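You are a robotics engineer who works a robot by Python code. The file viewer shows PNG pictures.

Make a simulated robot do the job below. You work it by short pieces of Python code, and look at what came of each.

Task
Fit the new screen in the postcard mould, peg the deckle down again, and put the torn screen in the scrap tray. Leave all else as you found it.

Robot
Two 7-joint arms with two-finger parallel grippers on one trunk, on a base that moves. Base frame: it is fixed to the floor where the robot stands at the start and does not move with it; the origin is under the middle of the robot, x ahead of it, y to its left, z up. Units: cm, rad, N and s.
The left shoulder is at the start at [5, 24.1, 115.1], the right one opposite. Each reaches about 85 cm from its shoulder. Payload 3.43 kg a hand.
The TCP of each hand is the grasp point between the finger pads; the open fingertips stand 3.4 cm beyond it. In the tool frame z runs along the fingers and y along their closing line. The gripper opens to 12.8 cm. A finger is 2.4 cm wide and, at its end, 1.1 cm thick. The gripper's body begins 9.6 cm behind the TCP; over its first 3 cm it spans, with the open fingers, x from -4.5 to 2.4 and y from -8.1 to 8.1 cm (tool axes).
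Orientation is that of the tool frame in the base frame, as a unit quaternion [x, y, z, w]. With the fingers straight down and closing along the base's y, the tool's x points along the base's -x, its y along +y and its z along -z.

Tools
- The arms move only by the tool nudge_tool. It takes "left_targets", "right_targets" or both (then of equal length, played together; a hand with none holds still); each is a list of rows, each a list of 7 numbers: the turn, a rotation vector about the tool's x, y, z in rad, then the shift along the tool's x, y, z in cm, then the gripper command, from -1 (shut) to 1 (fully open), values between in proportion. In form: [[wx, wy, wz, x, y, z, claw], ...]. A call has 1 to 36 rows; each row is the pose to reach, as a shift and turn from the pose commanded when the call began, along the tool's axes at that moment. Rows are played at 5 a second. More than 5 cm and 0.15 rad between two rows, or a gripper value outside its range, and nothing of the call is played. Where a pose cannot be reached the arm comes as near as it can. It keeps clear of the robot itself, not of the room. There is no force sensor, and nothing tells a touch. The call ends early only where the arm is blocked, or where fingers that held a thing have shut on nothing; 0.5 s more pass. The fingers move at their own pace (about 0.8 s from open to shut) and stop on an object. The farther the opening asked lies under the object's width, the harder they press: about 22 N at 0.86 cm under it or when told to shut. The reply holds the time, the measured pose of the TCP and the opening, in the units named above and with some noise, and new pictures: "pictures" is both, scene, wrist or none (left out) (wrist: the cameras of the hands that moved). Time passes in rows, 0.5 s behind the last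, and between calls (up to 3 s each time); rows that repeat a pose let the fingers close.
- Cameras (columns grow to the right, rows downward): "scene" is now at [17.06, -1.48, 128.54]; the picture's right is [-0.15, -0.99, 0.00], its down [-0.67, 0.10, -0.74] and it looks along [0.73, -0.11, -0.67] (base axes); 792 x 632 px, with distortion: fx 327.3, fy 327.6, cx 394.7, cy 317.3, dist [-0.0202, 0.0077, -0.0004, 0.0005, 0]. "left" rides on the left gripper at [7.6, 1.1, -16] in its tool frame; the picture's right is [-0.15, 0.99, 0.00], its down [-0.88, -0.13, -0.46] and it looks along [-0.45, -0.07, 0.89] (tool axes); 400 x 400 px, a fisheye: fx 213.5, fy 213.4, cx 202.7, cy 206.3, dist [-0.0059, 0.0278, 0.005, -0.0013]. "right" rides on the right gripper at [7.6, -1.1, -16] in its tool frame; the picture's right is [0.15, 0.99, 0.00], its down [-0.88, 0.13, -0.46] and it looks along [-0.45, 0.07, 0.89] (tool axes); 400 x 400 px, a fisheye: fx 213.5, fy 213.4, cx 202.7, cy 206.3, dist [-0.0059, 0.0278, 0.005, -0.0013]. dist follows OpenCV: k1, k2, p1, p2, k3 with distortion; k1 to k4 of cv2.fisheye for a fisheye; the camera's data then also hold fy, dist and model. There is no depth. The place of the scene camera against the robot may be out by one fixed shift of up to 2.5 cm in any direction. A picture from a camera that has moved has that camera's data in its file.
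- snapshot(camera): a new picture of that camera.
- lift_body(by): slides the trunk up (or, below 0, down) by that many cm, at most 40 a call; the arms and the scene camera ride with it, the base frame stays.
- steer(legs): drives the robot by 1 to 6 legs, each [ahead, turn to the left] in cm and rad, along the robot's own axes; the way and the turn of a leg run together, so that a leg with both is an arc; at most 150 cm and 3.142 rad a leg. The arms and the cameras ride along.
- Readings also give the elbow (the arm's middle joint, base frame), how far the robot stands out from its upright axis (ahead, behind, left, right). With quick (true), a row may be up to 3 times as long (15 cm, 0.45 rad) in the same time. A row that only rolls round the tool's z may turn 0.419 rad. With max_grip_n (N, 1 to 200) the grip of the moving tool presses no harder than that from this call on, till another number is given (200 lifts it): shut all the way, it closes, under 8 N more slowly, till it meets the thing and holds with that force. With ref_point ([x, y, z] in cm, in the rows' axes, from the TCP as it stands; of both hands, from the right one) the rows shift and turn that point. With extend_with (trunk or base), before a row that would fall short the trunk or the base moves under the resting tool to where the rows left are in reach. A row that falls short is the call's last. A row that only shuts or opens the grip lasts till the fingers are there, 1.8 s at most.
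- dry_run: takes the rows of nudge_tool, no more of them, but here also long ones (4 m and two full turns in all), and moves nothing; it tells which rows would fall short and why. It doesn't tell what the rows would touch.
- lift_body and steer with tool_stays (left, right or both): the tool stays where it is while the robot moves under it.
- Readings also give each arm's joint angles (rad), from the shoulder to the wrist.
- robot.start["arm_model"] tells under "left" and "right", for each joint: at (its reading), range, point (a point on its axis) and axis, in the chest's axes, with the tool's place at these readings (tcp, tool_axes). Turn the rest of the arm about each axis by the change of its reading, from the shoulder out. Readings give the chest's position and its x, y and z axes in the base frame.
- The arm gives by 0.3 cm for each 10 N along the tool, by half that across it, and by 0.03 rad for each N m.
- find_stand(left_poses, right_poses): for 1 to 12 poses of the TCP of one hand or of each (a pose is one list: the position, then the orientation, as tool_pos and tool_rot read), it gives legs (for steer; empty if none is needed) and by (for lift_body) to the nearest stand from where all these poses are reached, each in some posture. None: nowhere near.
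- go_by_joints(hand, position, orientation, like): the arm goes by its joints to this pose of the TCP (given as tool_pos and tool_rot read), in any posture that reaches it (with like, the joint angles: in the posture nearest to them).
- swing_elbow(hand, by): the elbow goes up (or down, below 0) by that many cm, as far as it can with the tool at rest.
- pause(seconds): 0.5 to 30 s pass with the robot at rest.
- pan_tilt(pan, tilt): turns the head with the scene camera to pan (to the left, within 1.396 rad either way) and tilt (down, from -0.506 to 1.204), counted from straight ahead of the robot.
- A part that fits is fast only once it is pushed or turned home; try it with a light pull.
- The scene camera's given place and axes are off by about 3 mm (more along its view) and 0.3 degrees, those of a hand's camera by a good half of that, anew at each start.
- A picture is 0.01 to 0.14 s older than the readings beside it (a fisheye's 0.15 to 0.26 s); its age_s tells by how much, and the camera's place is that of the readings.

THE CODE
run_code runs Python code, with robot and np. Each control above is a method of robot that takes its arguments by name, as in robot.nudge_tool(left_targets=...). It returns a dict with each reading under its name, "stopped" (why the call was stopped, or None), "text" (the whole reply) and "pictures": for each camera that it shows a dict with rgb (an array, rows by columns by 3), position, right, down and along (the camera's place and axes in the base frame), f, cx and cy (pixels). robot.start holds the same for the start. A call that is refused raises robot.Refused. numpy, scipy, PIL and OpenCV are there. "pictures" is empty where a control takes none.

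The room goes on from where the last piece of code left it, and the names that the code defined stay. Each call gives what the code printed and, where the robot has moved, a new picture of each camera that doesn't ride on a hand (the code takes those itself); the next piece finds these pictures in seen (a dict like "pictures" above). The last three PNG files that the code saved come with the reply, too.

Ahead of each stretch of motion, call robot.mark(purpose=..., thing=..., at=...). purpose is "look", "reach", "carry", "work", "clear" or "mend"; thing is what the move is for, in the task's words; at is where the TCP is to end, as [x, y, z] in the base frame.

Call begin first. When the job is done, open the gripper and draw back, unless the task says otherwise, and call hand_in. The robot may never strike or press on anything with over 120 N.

Request:
begin()

```text
The code runs in /workdir/runs/start0.
clock: 0.0
left_tool_pos: [43.88, 3.72, 101.29]
left_tool_rot: [0.0, 1.0, 0.0, 0.0]
left_width: 12.8
left_joint angles: [1.834, 0.319, -1.59, 1.614, -1.318, 1.623, -1.841]
left_elbow: [33.98, 31.96, 122.77]
right_tool_pos: [20.15, -59.05, 100.53]
right_tool_rot: [0.0, 1.0, 0.0, 0.0]
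right_width: 12.79
right_joint angles: [2.096, 0.183, 1.559, 1.88, 1.096, 1.342, 1.131]
right_elbow: [31.16, -31.79, 130.29]
trunk travel left (down, up): [-32.2, 7.9]
robot x, y, heading: [-0.15, 0.18, -0.002]
stands out: [48.4, 28.0, 37.5, 67.2]
chest position: [0.04, -0.05, 115.12]
chest axes: [[1.0, 0.0, 0.0], [0.0, 1.0, 0.0], [0.0, 0.0, 1.0]]
head pan, tilt: [-0.147, 0.74]
at 0 s; pictures: scene
```

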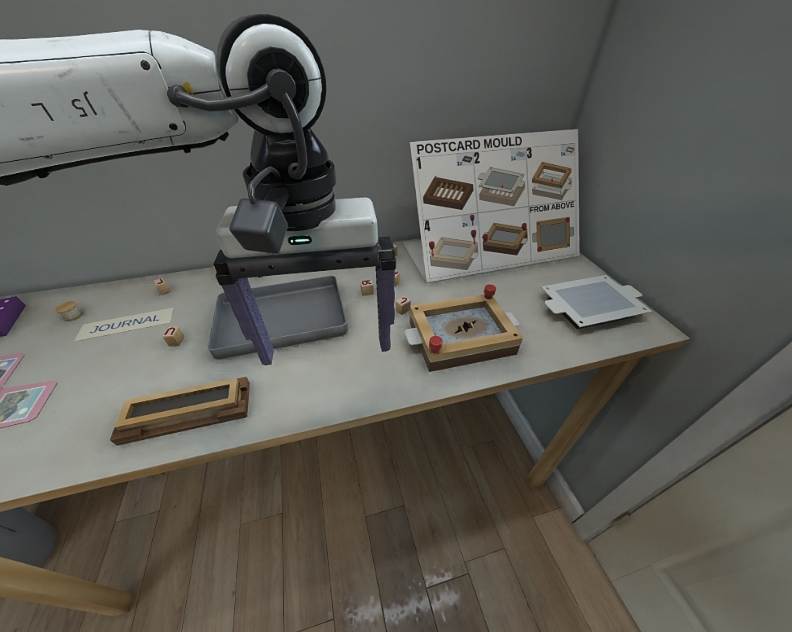

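```python
from PIL import Image
import cv2
print(robot.start.keys())
p=robot.start['pictures']
print({k:{a:b for a,b in v.items() if a!='rgb'} for k,v in p.items()})
def crop(pic,box,s,name):
    im=Image.fromarray(pic['rgb'] if isinstance(pic,dict) else pic).crop(box)
    im=im.resize((int(im.width*s),int(im.height*s)),Image.LANCZOS); im.save(name)
sc=p['scene']
crop(sc,(400,120,600,290),6,'a.png')
crop(sc,(390,260,670,390),5,'b.png')
print(robot.start['arm_model'])
r=robot.snapshot(camera='right');
print(r['pictures'].keys())
Image.fromarray(r['pictures']['right']['rgb']).resize((800,800)).save('c.png')
```

```text
dict_keys(['stopped', 'text', 'clock', 'left_tool_pos', 'left_tool_rot', 'left_width', 'left_joint angles', 'left_elbow', 'right_tool_pos', 'right_tool_rot', 'right_width', 'right_joint angles', 'right_elbow', 'trunk travel left (down, up)', 'robot x, y, heading', 'stands out', 'chest position', 'chest axes', 'head pan, tilt', 'pictures', 'arm_model'])
{'scene': {'position': array([ 17.06,  -1.48, 128.54]), 'right': array([-0.1458, -0.9893,  0.    ]), 'down': array([-0.6675,  0.0984, -0.7381]), 'along': array([ 0.7302, -0.1076, -0.6747]), 'f': 327.3, 'cx': 394.7, 'cy': 317.3, 'fy': 327.6, 'dist': array([-0.0202,  0.0077, -0.0004,  0.0005,  0.    ]), 'model': 'radial', 'age_s': 0.049}, 'right': {'position': array([ 12.62, -60.33, 116.63]), 'right': array([-0.1454,  0.9894,  0.    ]), 'down': array([0.8805, 0.1295, 0.456 ]), 'along': array([ 0.4511,  0.0663, -0.89  ]), 'f': 213.5, 'cx': 202.7, 'cy': 206.3, 'fy': 213.4, 'dist': array([-0.0059,  0.0278,  0.005 , -0.0013]), 'model': 'fisheye', 'age_s': 0.187}, 'left': {'position': array([ 36.27,   4.73, 117.21]), 'right': array([ 1.449e-01,  9.894e-01, -4.000e-04]), 'down': array([ 0.8816, -0.1289,  0.4539]), 'along':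 array([ 0.4491, -0.0661, -0.891 ]), 'f': 213.5, 'cx': 202.7, 'cy': 206.3, 'fy': 213.4, 'dist': array([-0.0059,  0.0278,  0.005 , -0.0013]), 'model': 'fisheye', 'age_s': 0.226}}
{'left': {'at': [1.83434, 0.31905, -1.58947, 1.6153, -1.31807, 1.62316, -1.8408], 'range': [[-1.15192, 2.96706], [-0.40143, 2.56563], [-2.56563, 2.56563], [0.03491, 2.51327], [-2.86234, 2.86234], [-2.00713, 2.00713], [-3.00197, 3.00197]], 'point': [[5.0, 17.67, 0.0], [5.0, 24.11, 0.0], [13.53, 27.03, 2.3], [34.04, 31.94, 7.79], [38.45, 23.24, 8.8], [43.89, 3.61, 9.87], [43.89, 3.61, 4.37]], 'axis': [[0.0, -1.0, 0.0], [-0.2604, 0.0, 0.9655], [-0.9168, -0.3136, -0.2473], [0.2547, 0.0177, -0.9668], [-0.2665, 0.9624, -0.0526], [0.9637, 0.2669, 0.0002], [-0.0002, 0.0002, 1.0]], 'slides': [False, False, False, False, False, False, False], 'tcp': [43.9, 3.6, -13.73], 'tool_axes': [[-1.0, -0.0001, -0.0002], [-0.0001, 1.0, -0.0002], [0.0002, -0.0002, -1.0]]}, 'right': {'at': [2.09544, 0.18256, 1.5591, 1.88042, 1.09676, 1.34163, 1.13115], 'range': [[-1.15192, 2.96706], [-0.40143, 2.56563], [-2.56563, 2.56563], [0.03491, 2.51327], [-2.86234, 2.86234], [-2.00713, 2.00713], [-3.00197, 3.00197]], 'point': [[5.0, -17.68, 0.0], [5.0, -24.12, 0.0], [12.92, -25.8, 4.58], [31.06, -31.71, 15.11], [28.6, -41.11, 13.82], [20.14, -59.09, 9.18], [20.14, -59.09, 3.68]], 'axis': [[0.0, -1.0, 0.0], [0.5009, 0.0, -0.8655], [0.8511, -0.1815, 0.4926], [0.499, -0.0115, -0.8665], [-0.4146, -0.8812, -0.2271], [0.9049, -0.4257, 0.0], [0.0, 0.0, -1.0]], 'slides': [False, False, False, False, False, False, False], 'tcp': [20.14, -59.09, -14.42], 'tool_axes': [[-1.0, 0.0, 0.0], [0.0, 1.0, 0.0], [0.0, 0.0, -1.0]]}}
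dict_keys(['right'])
at 0 s; pictures: a.png, b.png, c.png
```

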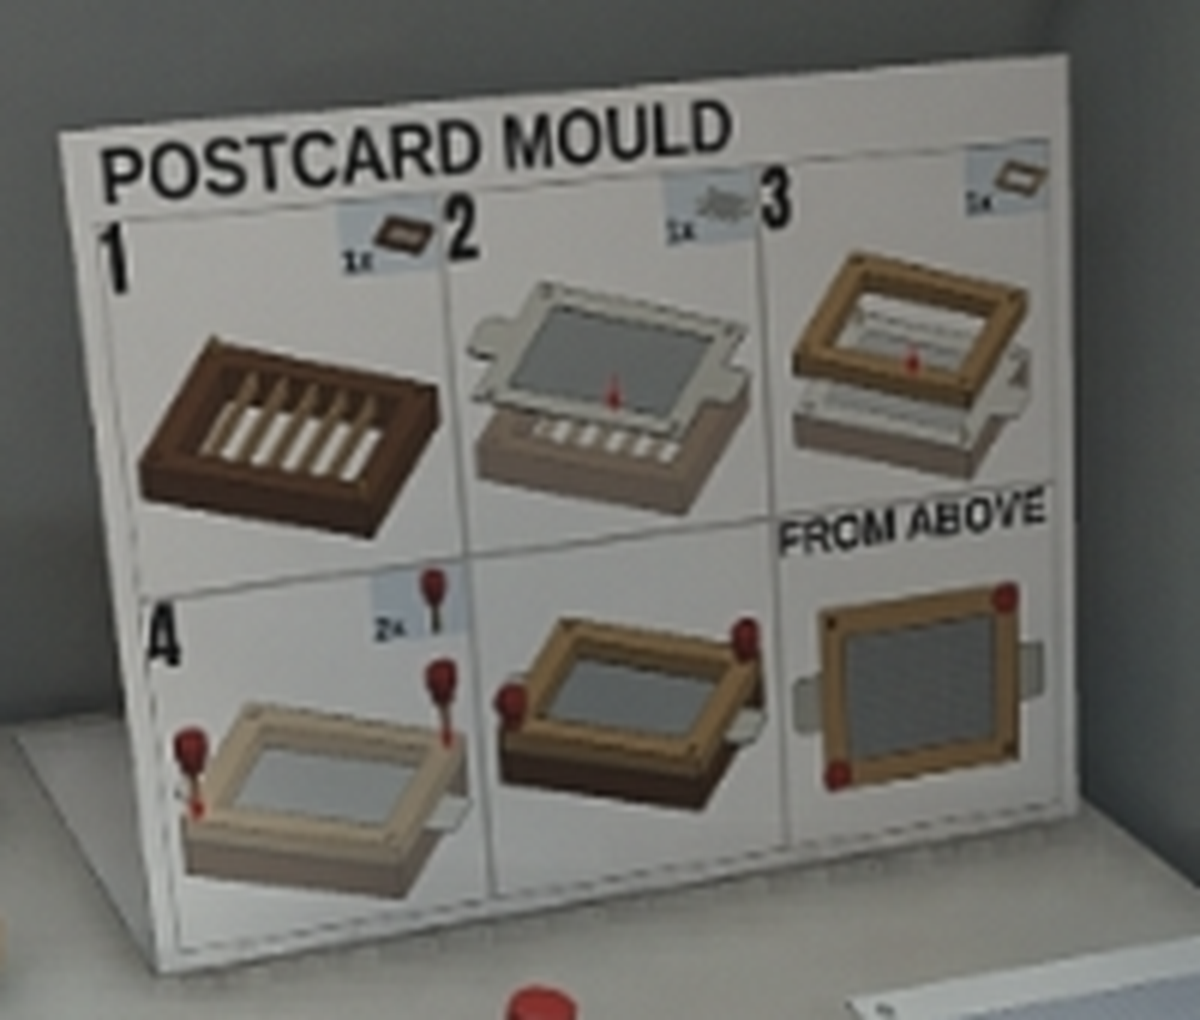

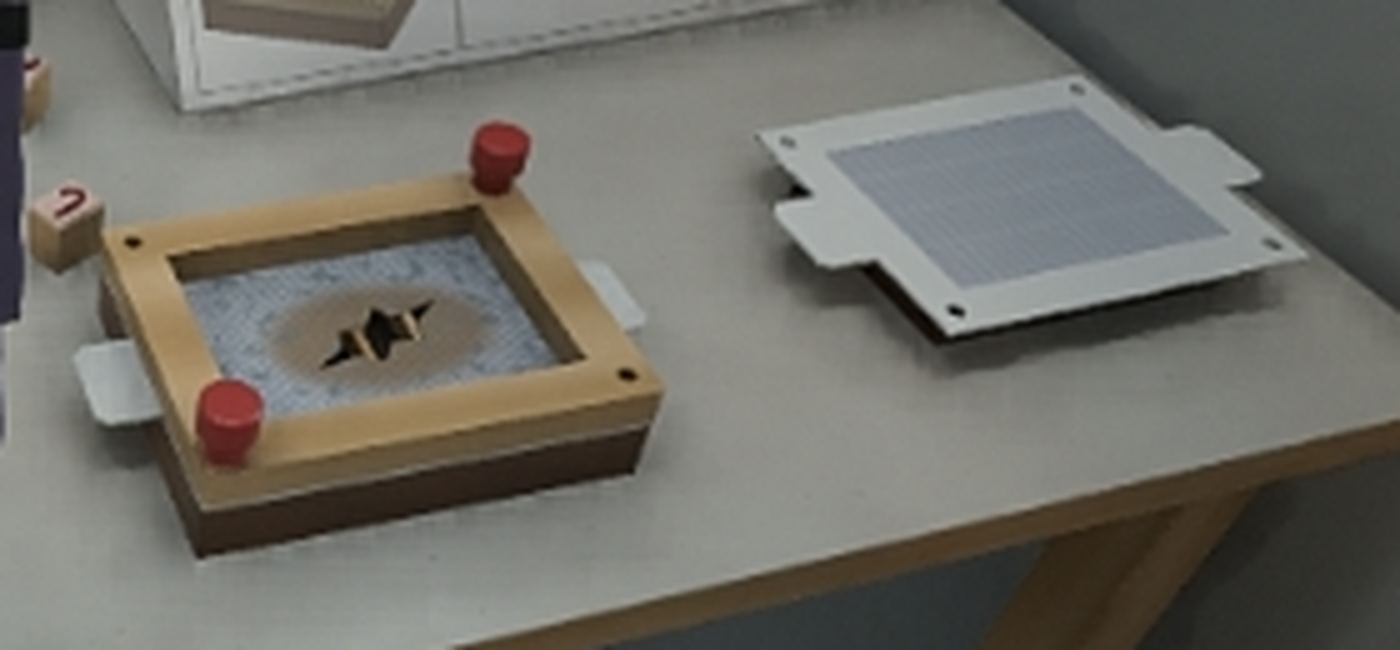

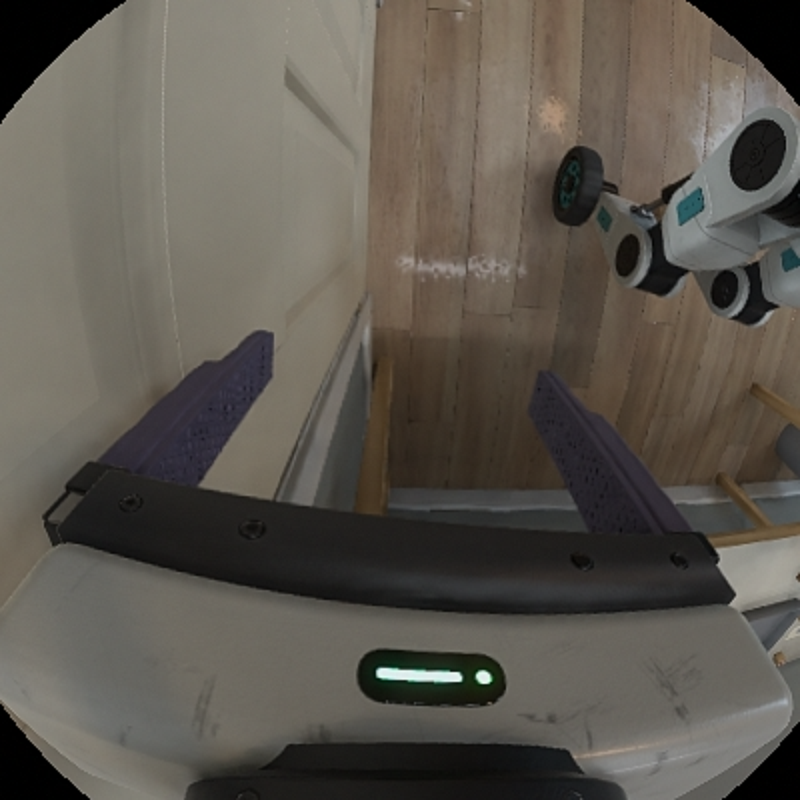

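```python
r=robot.snapshot(camera='left');
L0=r['pictures']['left']
Image.fromarray(L0['rgb']).resize((1200,1200),Image.LANCZOS).save('c.png')
crop(sc,(0,240,420,480),3.5,'a.png')
print(r['text'])
```

```text
taken
at 0 s; pictures: c.png, a.png
```

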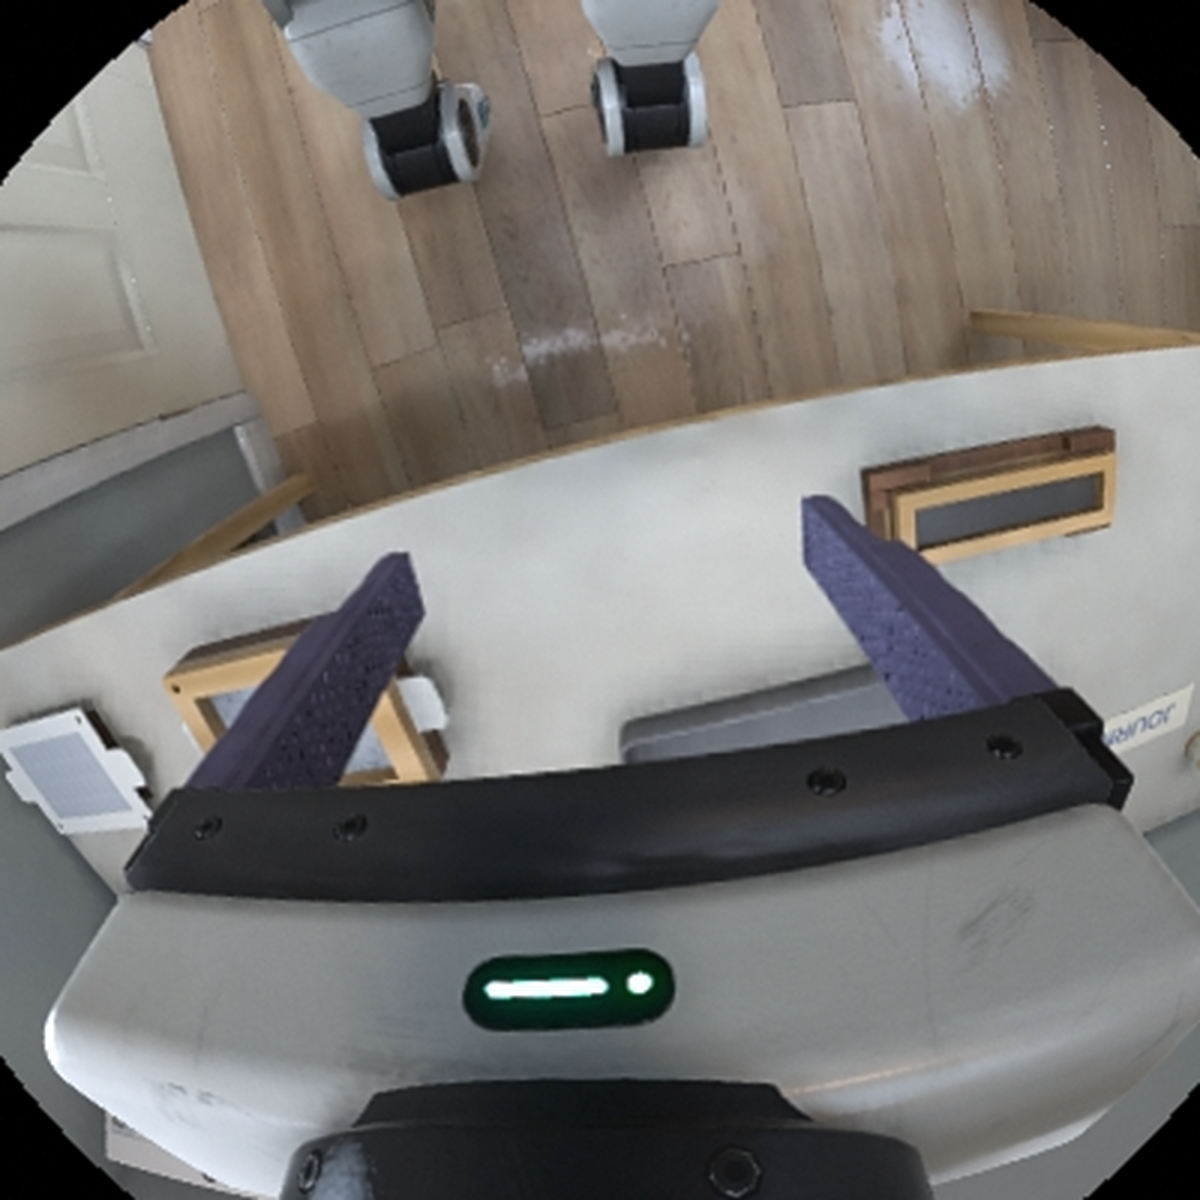

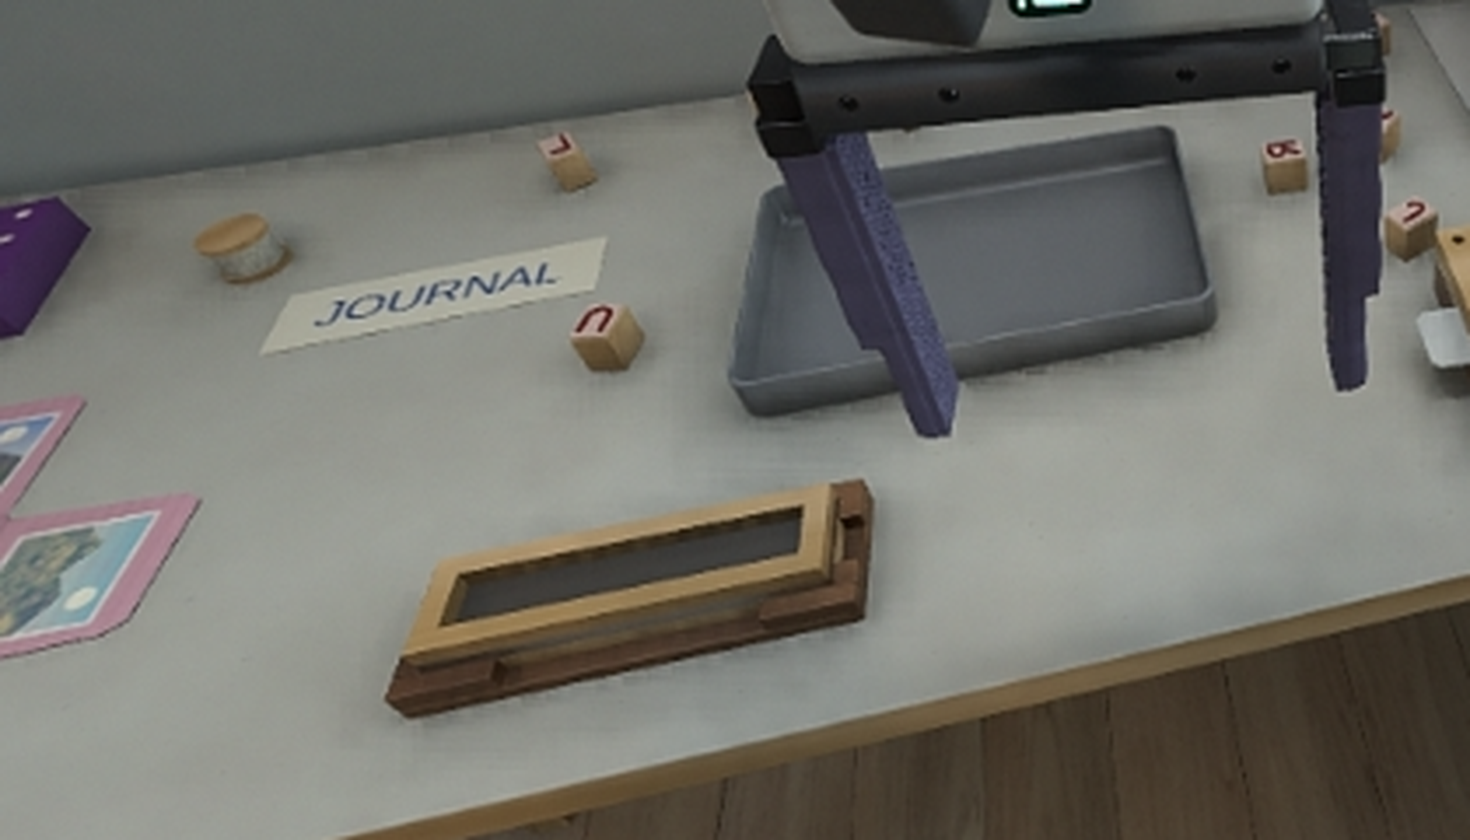

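```python
from scipy.spatial.transform import Rotation as Rot
from scipy.optimize import least_squares
def K(c): return np.array([[c['f'],0,c['cx']],[0,c['fy'],c['cy']],[0,0,1.]])
def RC(c):
    M=np.array([c['right'],c['down'],c['along']]).T
    U,_,Vt=np.linalg.svd(M); return U@Vt
def ray(c,uv):
    uv=np.array(uv,float).reshape(-1,1,2)
    if c['model']=='fisheye': n=cv2.fisheye.undistortPoints(uv,K(c),np.array(c['dist'],float))
    else: n=cv2.undistortPoints(uv,K(c),np.array(c['dist'],float))
    n=n.reshape(-1,2); d=np.c_[n,np.ones(len(n))]@RC(c).T
    d/=np.linalg.norm(d,axis=1)[:,None]
    return d
def proj(c,P):
    P=np.array(P,float).reshape(-1,3); q=(P-c['position'])@RC(c)
    if c['model']=='fisheye':
        r=np.hypot(q[:,0],q[:,1]); th=np.arctan2(r,q[:,2]); k=c['dist']
        td=th*(1+k[0]*th**2+k[1]*th**4+k[2]*th**6+k[3]*th**8)
        s=td/np.maximum(r,1e-9)
        return np.c_[c['f']*q[:,0]*s+c['cx'],c['fy']*q[:,1]*s+c['cy']]
    return cv2.projectPoints(q.reshape(-1,1,3),np.zeros(3),np.zeros(3),K(c),np.array(c['dist'],float))[0].reshape(-1,2)
def onz(c,uv,z):
    d=ray(c,uv); t=(z-c['position'][2])/d[:,2]; return c['position']+d*t[:,None]
def tri(obs):
    A=np.zeros((3,3));b=np.zeros(3)
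    for c,uv in obs:
        d=ray(c,uv)[0]; M=np.eye(3)-np.outer(d,d); A+=M;b+=M@c['position']
    P=np.linalg.solve(A,b)
    return P,[float(np.round(np.linalg.norm(proj(c,P)[0]-uv),1)) for c,uv in obs]
np.set_printoptions(precision=2,suppress=True,linewidth=150)
def cb(x,y): return np.array([390+(x+.5)/5-.5,260+(y+.5)/5-.5])
def ca(x,y): return np.array([(x+.5)/3.5-.5,240+(y+.5)/3.5-.5])
def cl(x,y): return np.array([(x+.5)/3-.5,(y+.5)/3-.5])
for n,a,b in [('deckle hole NR',cb(627,374),cl(177,689)),('deckle corner NR',cb(664,388),cl(163,680)),('new hole NL',cb(955,311),cl(79,718)),('bookmark bottom NL',ca(408,716),cl(1105,427)),('bookmark top FL',ca(440,560),cl(1110,523)),('bookmark top NR',ca(831,567),cl(893,493)),('journal',ca(261,353),cl(1190,685)),('mould bottom NR',cb(636,472),cl(195,648))]:
    print(n,tri([(sc,a),(L0,b)]))
```

```text
deckle hole NR (array([ 52.96, -27.52,  87.5 ]), [5.0, 4.2])
deckle corner NR (array([ 52.22, -28.57,  87.38]), [5.1, 4.2])
new hole NL (array([ 55.48, -42.06,  86.  ]), [5.2, 3.8])
bookmark bottom NL (array([43.69, 33.75, 85.35]), [0.7, 0.5])
bookmark top FL (array([49.14, 33.33, 87.73]), [1.7, 1.2])
bookmark top NR (array([45.49, 16.76, 89.42]), [2.0, 1.8])
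journal (array([67.23, 52.01, 83.8 ]), [3.0, 1.8])
mould bottom NR (array([ 52.23, -28.66,  82.95]), [5.2, 4.2])
at 0 s; pictures: none, as the robot has not moved
```

```python
def grid(pic,box,s,name,pts=None,step=10,lines=None,gain=1.0):
    rgb=pic['rgb'] if isinstance(pic,dict) else pic
    x0,y0,x1,y1=box
    im=Image.fromarray(np.clip(rgb*gain,0,255).astype(np.uint8)).crop(box)
    a=np.array(im.resize((int(im.width*s),int(im.height*s)),Image.BICUBIC)).copy()
    T=lambda p:(int(round(((p[0]-x0+.5)*s-.5)*16)),int(round(((p[1]-y0+.5)*s-.5)*16)))
    if step:
        for x in range(-(-x0//step)*step,x1,step):
            X=int((x-x0+.5)*s); cv2.line(a,(X,0),(X,8),(255,255,0),1); cv2.putText(a,str(x),(X-12,20),0,0.38,(255,255,0),1)
        for y in range(-(-y0//step)*step,y1,step):
            Y=int((y-y0+.5)*s); cv2.line(a,(0,Y),(8,Y),(255,255,0),1); cv2.putText(a,str(y),(10,Y+4),0,0.38,(255,255,0),1)
    if pts is not None:
        for p in pts: cv2.circle(a,T(p),3*16,(0,255,0),1,cv2.LINE_AA,4)
    if lines is not None:
        for l in lines:
            for p,q in zip(l[:-1],l[1:]): cv2.line(a,T(p),T(q),(0,255,255),1,cv2.LINE_AA,4)
    Image.fromarray(a).save(name)
def avg(cam,n=6):
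    ps=[robot.snapshot(camera=cam)['pictures'][cam] for _ in range(n)]
    c=dict(ps[-1]); c['rgb']=np.mean([p['rgb'].astype(float) for p in ps],0).round().astype(np.uint8)
    for k in ['position','right','down','along']: c[k]=np.mean([p[k] for p in ps],0)
    return c
S0=avg('scene',8); L0=avg('left',8)
print(S0['position'],L0['position'])
t=np.array(robot.start['left_tool_pos'])
P=[t+[dx,dy,-3.4] for dx in(-1.2,1.2) for dy in(-7.5,-6.4,6.4,7.5)]
grid(S0,(205,220,415,380),6,'a.png',proj(S0,P))
grid(L0,(100,140,320,260),6,'b.png',proj(L0,P))
r=robot.snapshot(camera='left'); print(r.keys())
```

```text
[ 17.06  -1.48 128.54] [ 36.27   4.73 117.21]
dict_keys(['stopped', 'text', 'taken', 'pictures'])
at 0 s; pictures: a.png, b.png
```

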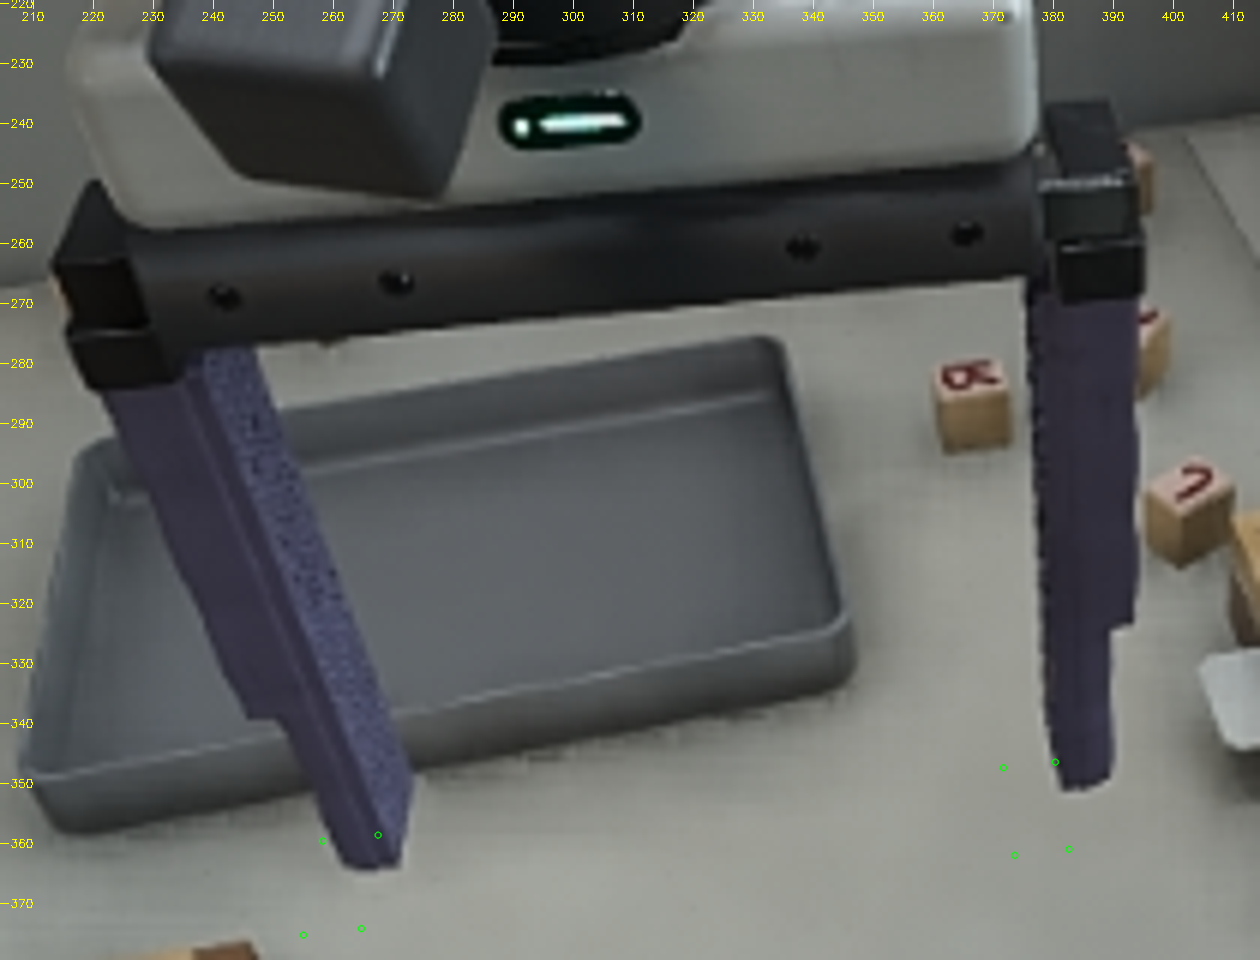

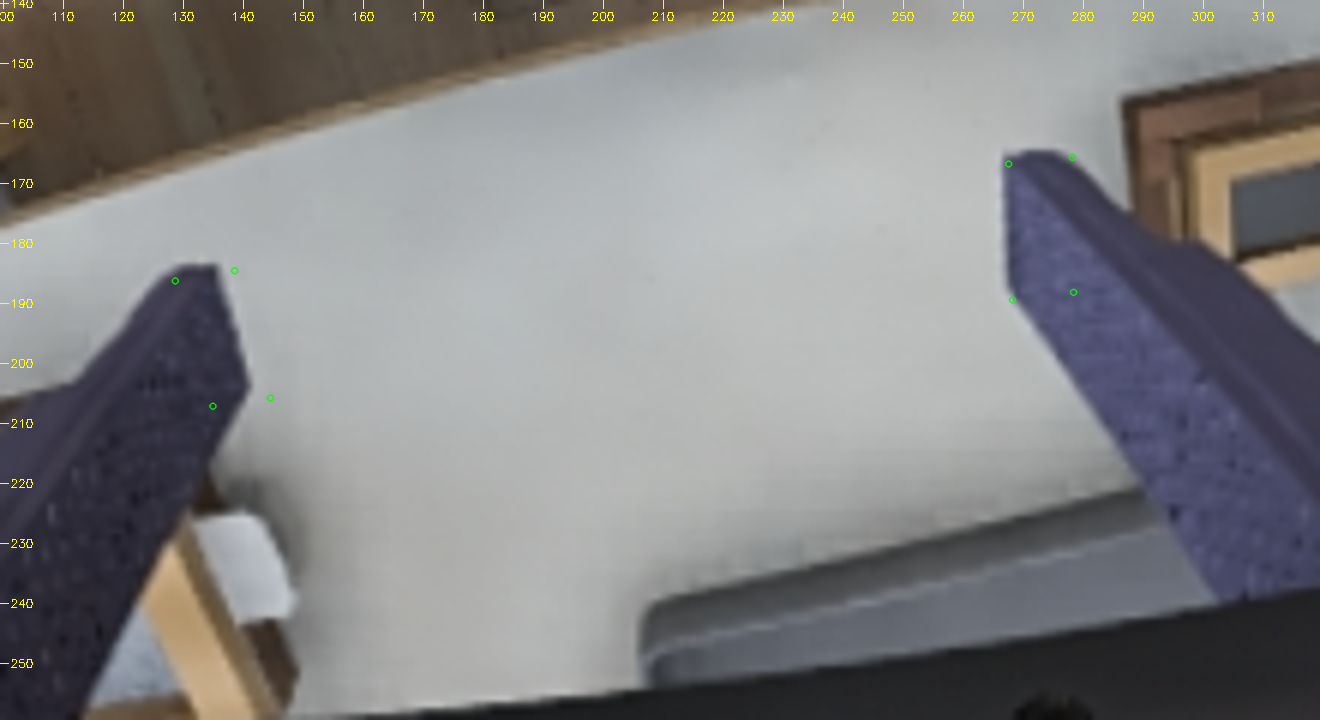

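```python
grid(S0,(395,275,535,380),10,'a.png',gain=1.3)
grid(S0,(530,262,665,345),10,'b.png',gain=1.3)
grid(L0,(0,195,160,290),9,'c.png',gain=1.1)
```

```text
at 0 s; pictures: a.png, b.png, c.png
```

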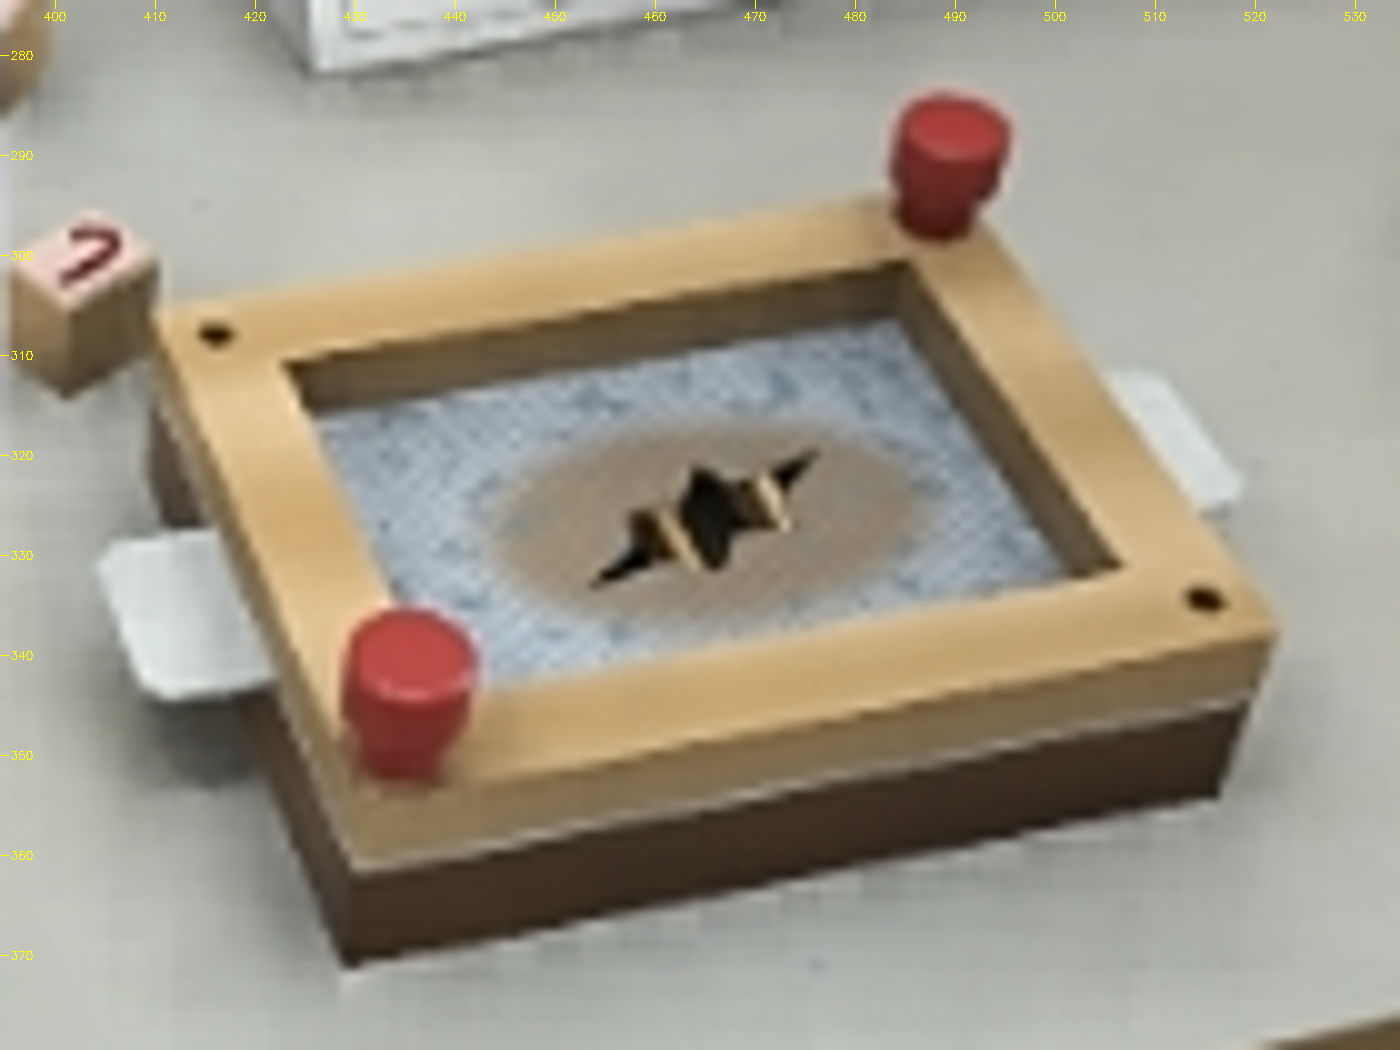

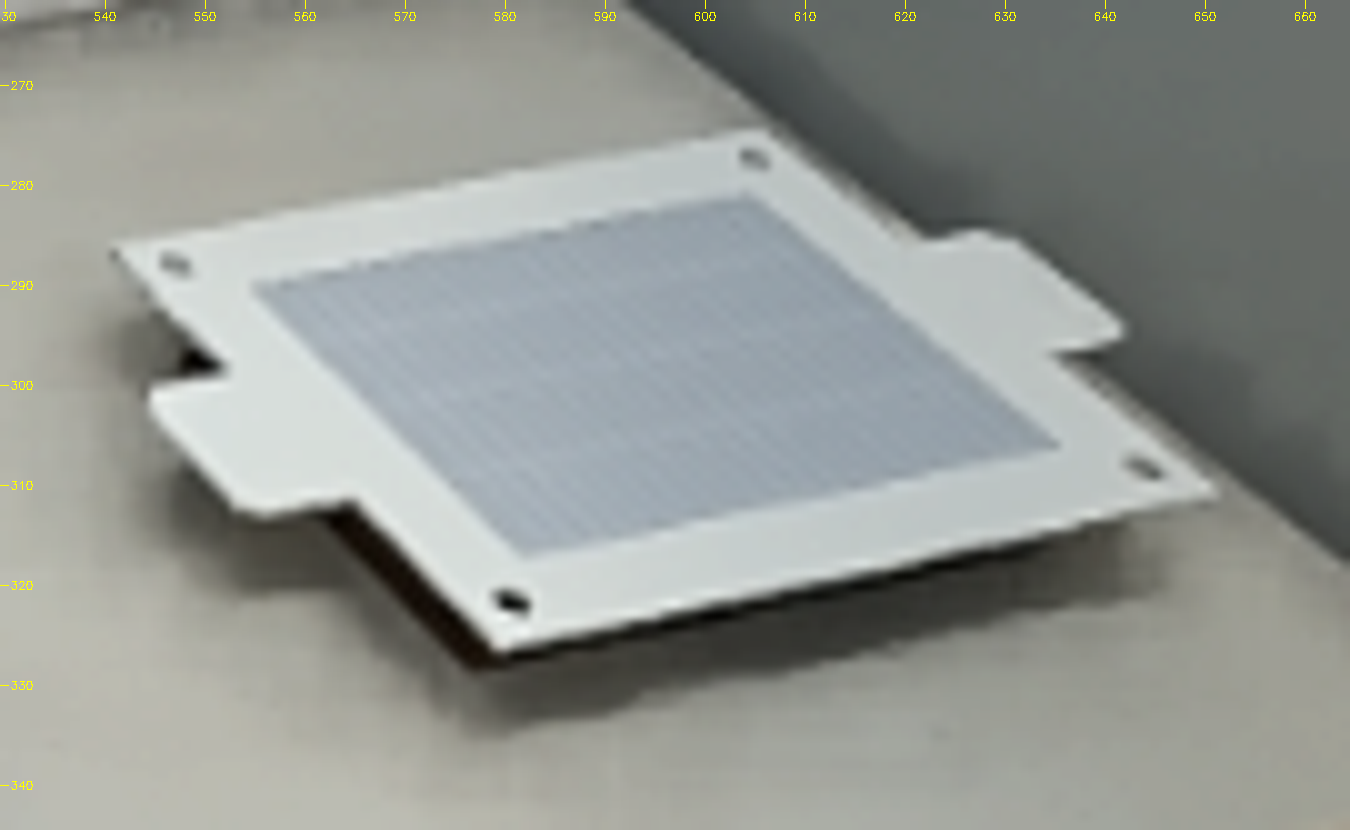

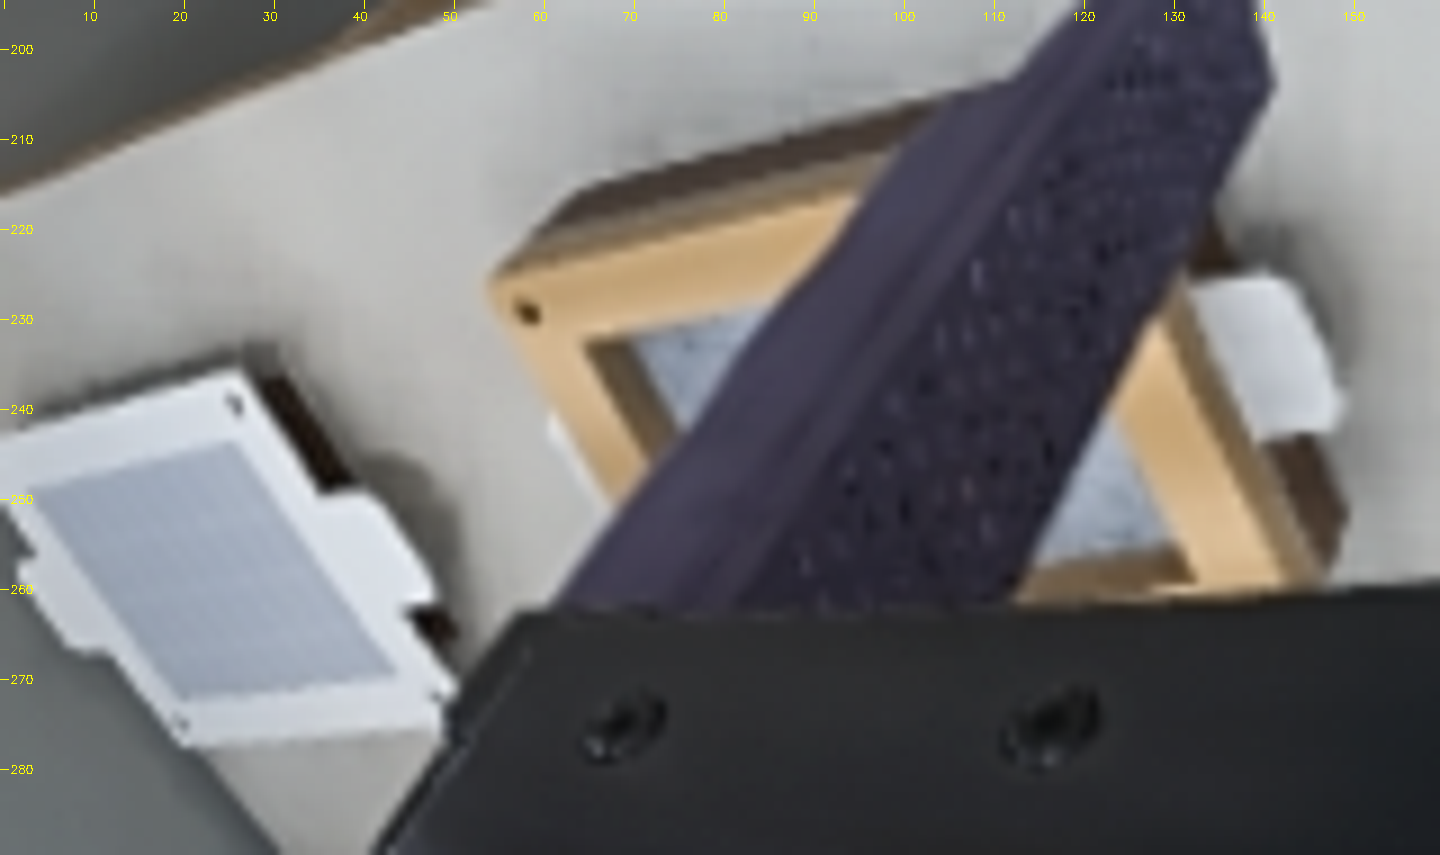

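```python
def U(box,s): return lambda x,y: np.array([box[0]+(x+.5)/s-.5,box[1]+(y+.5)/s-.5])
ua=U((395,275),10); ub=U((530,262),10); uc=U((0,195),9); uf=U((205,220),6)
cor={'dk hole NR':(ua(1205,599),uc(528,312)),'dk corner NR':(ua(1281,630),uc(487,285)),'dk inner NR':(ua(1127,567),uc(582,341)),
'md bottom NR':(ua(1220,797),uc(580,190)),'new hole NL':(ub(511,600),uc(233,404)),'new hole FL':(ub(175,264),uc(436,696)),'new hole FR':(ub(754,158),uc(180,724)),
'mesh NL':(ub(522,558),uc(235,440)),'mesh FL':(ub(250,287),uc(400,675)),'mesh FR':(ub(750,192),uc(183,703)),'mesh NR':(ub(1062,447),uc(27,490)),
'bm bottom NL':(ca(408,716),cl(1105,427)),'bm top FL':(ca(440,560),cl(1110,523)),'bm top NR':(ca(831,567),cl(893,493)),'journal':(ca(261,353),cl(1190,685)),
'screw1':(uf(224,296),cl(1004,746)),'screw2':(uf(396,282),cl(826,781)),'screw3':(uf(802,247),uc(1050,727)),'screw4':(uf(966,233),uc(624,727))}
known=[(t+[-1.2,6.4,-3.4],uf(400,868)),(t+[1.2,6.4,-3.4],uf(412,775)),(t+[-1.2,-6.4,-3.4],uf(1060,792))]
def adj(c,x):
    d=dict(c); d['position']=c['position']+x[:3]; R=Rot.from_rotvec(x[3:6]).as_matrix()
    for k in['right','down','along']: d[k]=R@c[k]
    return d
def res(x):
    s=adj(S0,x[:6]); l=adj(L0,x[6:12]); o=[]
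    for a,b in cor.values():
        P,_=tri([(s,a),(l,b)]); o+=list(proj(s,P)[0]-a)+list(proj(l,P)[0]-b)
    for P,a in known: o+=list((proj(s,P)[0]-a)*.6)
    for P,a in [(t+[-1.2,6.4,-3.4],(266.8,165)),(t+[1.2,6.4,-3.4],(267.8,188.5)),(t+[-1.2,-6.4,-3.4],(135.7,183.3)),(t+[1.2,-6.4,-3.4],(141.5,204))]: o+=list((proj(l,P)[0]-a)*.6)
    o+=list(x[:3]/2*.5)+list(x[3:6]/.005*.5)+list(x[6:9]/.18*.5)+list(x[9:12]/.003*.5)
    return np.array(o)
sol=least_squares(res,np.zeros(12)); X0=sol.x; print(X0[:3],X0[3:6]*57.3,X0[6:9],X0[9:]*57.3); print(sol.fun)
s=adj(S0,X0[:6]); l=adj(L0,X0[6:])
for n,(a,b) in cor.items(): print(n,tri([(s,a),(l,b)]))
```

```text
[-0.24  1.03 -1.08] [ 0.13  0.35 -0.15] [ 0.21  0.11 -0.22] [-0.   -0.16  0.09]
[ 0.03 -0.07  0.03 -0.06  0.03 -0.06  0.03 -0.05 -0.09  0.22 -0.1   0.18  0.04 -0.09  0.04 -0.07 -0.01  0.04 -0.01  0.03 -0.01  0.05 -0.01  0.04
 -0.02  0.07 -0.02  0.05  0.03 -0.08  0.03 -0.06  0.01 -0.05  0.01 -0.03  0.   -0.02  0.   -0.01 -0.02  0.06 -0.02  0.04 -1.1  -0.42 -0.69 -0.24
  0.64  0.31  0.42  0.18 -0.17 -0.01 -0.14 -0.    0.32  0.32  0.19  0.19 -0.01 -0.   -0.01 -0.01 -0.03  0.   -0.07  0.01  0.01 -0.04  0.03 -0.08
 -0.01  0.06 -0.04  0.12  0.17 -0.12  0.44 -0.06  0.1   0.04  0.09  0.03 -0.11 -0.26  0.35 -0.17  0.51  0.31 -0.06  0.26 -0.27  0.23  0.61 -0.26
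  0.58  0.3  -0.62 -0.01 -0.46  0.28]
dk hole NR (array([ 52.67, -26.78,  86.97]), [0.1, 0.1])
dk corner NR (array([ 52.02, -27.95,  86.69]), [0.1, 0.1])
dk inner NR (array([ 53.7 , -25.81,  86.8 ]), [0.2, 0.2])
md bottom NR (array([ 51.99, -27.99,  82.35]), [0.1, 0.1])
new hole NL (array([ 55.23, -41.23,  85.54]), [0.0, 0.0])
new hole FL (array([ 65.46, -39.73,  85.78]), [0.1, 0.0])
new hole FR (array([ 67.18, -54.16,  85.7 ]), [0.1, 0.0])
mesh NL (array([ 56.48, -42.3 ,  85.35]), [0.1, 0.1])
mesh FL (array([ 65.03, -41.34,  85.34]), [0.0, 0.0])
mesh FR (array([ 66.63, -53.92,  85.24]), [0.0, 0.0])
mesh NR (array([ 57.82, -54.74,  85.34]), [0.1, 0.0])
bm bottom NL (array([44.67, 36.68, 81.99]), [1.2, 0.7])
bm top FL (array([50.92, 36.8 , 83.88]), [0.7, 0.5])
bm top NR (array([47.1 , 18.89, 85.28]), [0.2, 0.1])
journal (array([70.67, 57.12, 79.63]), [0.5, 0.3])
screw1 (array([ 41.57,   8.98, 111.7 ]), [0.0, 0.0])
screw2 (array([ 41.59,   6.61, 111.67]), [0.0, 0.1])
screw3 (array([ 41.56,   0.84, 111.71]), [0.0, 0.1])
screw4 (array([ 41.58,  -1.55, 111.7 ]), [0.1, 0.1])
at 0 s; pictures: none, as the robot has not moved
```

```python
print('deckle outer',onz(s,[ua(150,314),ua(942,190),ua(1281,630),ua(355,805)],86.8))
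print('deckle inner',onz(s,[ua(283,364),ua(912,260),ua(1127,567)],86.8))
print('holes',onz(s,[ua(216,334),ua(1205,599)],86.8))
print('mould bottom',onz(s,[ua(345,970),ua(1220,797),ua(147,480)],82.3))
for z in (88.5,89,89.5,90): print('peg tops',z,onz(s,[ua(413,655),ua(956,125)],z), onz(s,[ua(348,655),ua(478,655)],z))
print('tab',onz(s,[ua(220,528),ua(93,548),ua(152,702),ua(276,682),ua(1157,367),ua(1250,497)],85.1))
print('new outer',onz(s,[ub(108,246),ub(762,127),ub(1221,491),ub(498,653)],85.3))
print('new holes',onz(s,[ub(175,264),ub(754,158),ub(1143,467),ub(511,600)],85.3))
print('new tabs',onz(s,[ub(228,373),ub(137,391),ub(248,522),ub(355,500),ub(922,240),ub(1000,225),ub(1135,335),ub(1052,354)],85.3))
print('block',onz(s,[ub(478,673),ub(178,360)],82.3))
print('tray rim',onz(s,[(217,294),(334,275),(347,323),(207,351)],85), 'bottom',onz(s,[(213,359),(347,333)],82.3))
print('table',onz(s,[(0,503),(400,411),(690,339),(581,254),(200,266)],82.3))
print('card',onz(s,[(426,282),(580,255)],82.3))
print('cubes',onz(s,[(401,314),(367,294),(173,346)],82.3))
print('bookmark',onz(s,[ca(408,716),ca(865,617)],82.3), onz(s,[ca(865,480)],84))
# top view
def ortho(c,z,xr,yr,res,name=None):
    xs=np.arange(xr[1],xr[0],-res); ys=np.arange(yr[1],yr[0],-res)
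    X,Y=np.meshgrid(xs,ys,indexing='ij'); uv=proj(c,np.c_[X.ravel(),Y.ravel(),np.full(X.size,z)]).reshape(*X.shape,2).astype(np.float32)
    a=cv2.remap(c['rgb'],uv[...,0],uv[...,1],cv2.INTER_CUBIC)
    if name:
        b=a.copy(); st=10 if xr[1]-xr[0]>35 else (2 if xr[1]-xr[0]>10 else 1)
        for x in range(int(np.ceil(xr[0]/st))*st,int(xr[1])+1,st):
            Yp=int(round((xr[1]-x)/res)); cv2.line(b,(0,Yp),(10,Yp),(255,255,0)); cv2.putText(b,str(x),(12,Yp+4),0,.45,(255,255,0))
        for y in range(int(np.ceil(yr[0]/st))*st,int(yr[1])+1,st):
            Xp=int(round((yr[1]-y)/res)); cv2.line(b,(Xp,0),(Xp,10),(255,255,0)); cv2.putText(b,str(y),(Xp-12,24),0,.45,(255,255,0))
        Image.fromarray(b).save(name)
    return a
_=ortho(s,82.3,(30,105),(-75,65),.1,'a.png')
```

```text
deckle outer [[ 62.97 -10.17  86.8 ]
 [ 64.32 -26.39  86.8 ]
 [ 51.91 -27.86  86.8 ]
 [ 50.47 -11.25  86.8 ]]
deckle inner [[ 61.19 -12.36  86.8 ]
 [ 62.33 -25.05  86.8 ]
 [ 53.75 -25.85  86.8 ]]
holes [[ 62.22 -11.29  86.8 ]
 [ 52.81 -26.88  86.8 ]]
mould bottom [[ 50.58 -11.43  82.3 ]
 [ 52.01 -28.    82.3 ]
 [ 63.11 -10.26  82.3 ]]
peg tops 88.5 [[ 52.04 -12.46  88.5 ]
 [ 64.22 -26.3   88.5 ]] [[ 52.2  -11.41  88.5 ]
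 [ 51.89 -13.51  88.5 ]]
peg tops 89 [[ 51.59 -12.3   89.  ]
 [ 63.61 -25.97  89.  ]] [[ 51.75 -11.27  89.  ]
 [ 51.44 -13.34  89.  ]]
peg tops 89.5 [[ 51.14 -12.15  89.5 ]
 [ 63.01 -25.64  89.5 ]] [[ 51.3  -11.13  89.5 ]
 [ 50.99 -13.17  89.5 ]]
peg tops 90 [[ 50.69 -12.    90.  ]
 [ 62.4  -25.31  90.  ]] [[ 50.84 -10.99  90.  ]
 [ 50.54 -13.    90.  ]]
tab [[ 58.78 -10.76  85.1 ]
 [ 58.61  -8.35  85.1 ]
 [ 54.71  -8.73  85.1 ]
 [ 54.85 -10.97  85.1 ]
 [ 60.41 -29.66  85.1 ]
 [ 56.7  -29.91  85.1 ]]
new outer [[ 66.83 -39.08  85.3 ]
 [ 68.73 -55.6   85.3 ]
 [ 56.21 -57.    85.3 ]
 [ 54.18 -40.43  85.3 ]]
new holes [[ 66.03 -40.19  85.3 ]
 [ 67.69 -54.7   85.3 ]
 [ 57.09 -55.98  85.3 ]
 [ 55.46 -41.47  85.3 ]]
new tabs [[ 62.5  -39.51  85.3 ]
 [ 62.25 -37.41  85.3 ]
 [ 58.24 -37.65  85.3 ]
 [ 58.52 -40.04  85.3 ]
 [ 64.43 -56.45  85.3 ]
 [ 64.67 -58.46  85.3 ]
 [ 60.84 -58.72  85.3 ]
 [ 60.54 -56.59  85.3 ]]
block [[ 56.38 -42.58  82.3 ]
 [ 66.33 -41.43  82.3 ]]
tray rim [[74.78 28.37 85.  ]
 [77.87  4.1  85.  ]
 [61.97  1.89 85.  ]
 [58.56 26.21 85.  ]] bottom [[59.05 26.31 82.3 ]
 [62.03  2.16 82.3 ]]
table [[ 38.22  47.18  82.3 ]
 [ 43.77  -5.26  82.3 ]
 [ 50.56 -62.46  82.3 ]
 [ 81.6  -58.7   82.3 ]
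 [ 90.66  37.15  82.3 ]]
card [[ 75.79 -16.5   82.3 ]
 [ 81.2  -58.17  82.3 ]]
cubes [[65.86 -9.05 82.3 ]
 [73.44 -2.71 82.3 ]
 [63.45 34.6  82.3 ]]
bookmark [[44.38 36.24 82.3 ]
 [46.38 18.23 82.3 ]] [[52.68 18.8  84.  ]]
at 0 s; pictures: a.png
```

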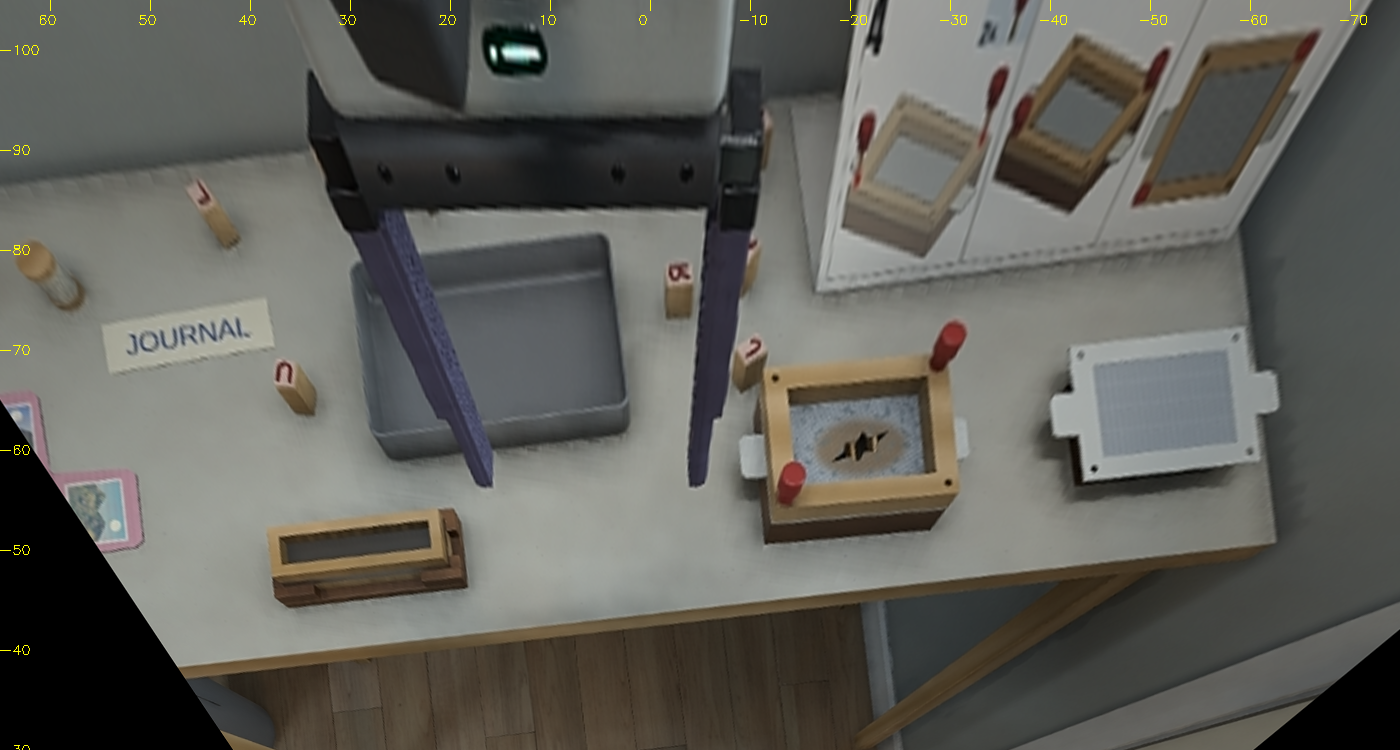

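```python
S0=avg('scene',24); s=adj(S0,X0[:6])
grid(S0,(415,150,530,215),12,'a.png',gain=1.7,step=0)
grid(S0,(420,205,535,280),12,'b.png',gain=1.7,step=0)
grid(S0,(520,140,585,260),9,'c.png',gain=1.7,step=0)
print('wall/floor',onz(s,[(497,397),(578,520),(590,545),(640,631)],0))
```

```text
wall/floor [[ 93.3  -58.77   0.  ]
 [ 41.63 -67.98   0.  ]
 [ 34.26 -67.87   0.  ]
 [ 13.27 -69.93   0.  ]]
at 0 s; pictures: a.png, b.png, c.png
```

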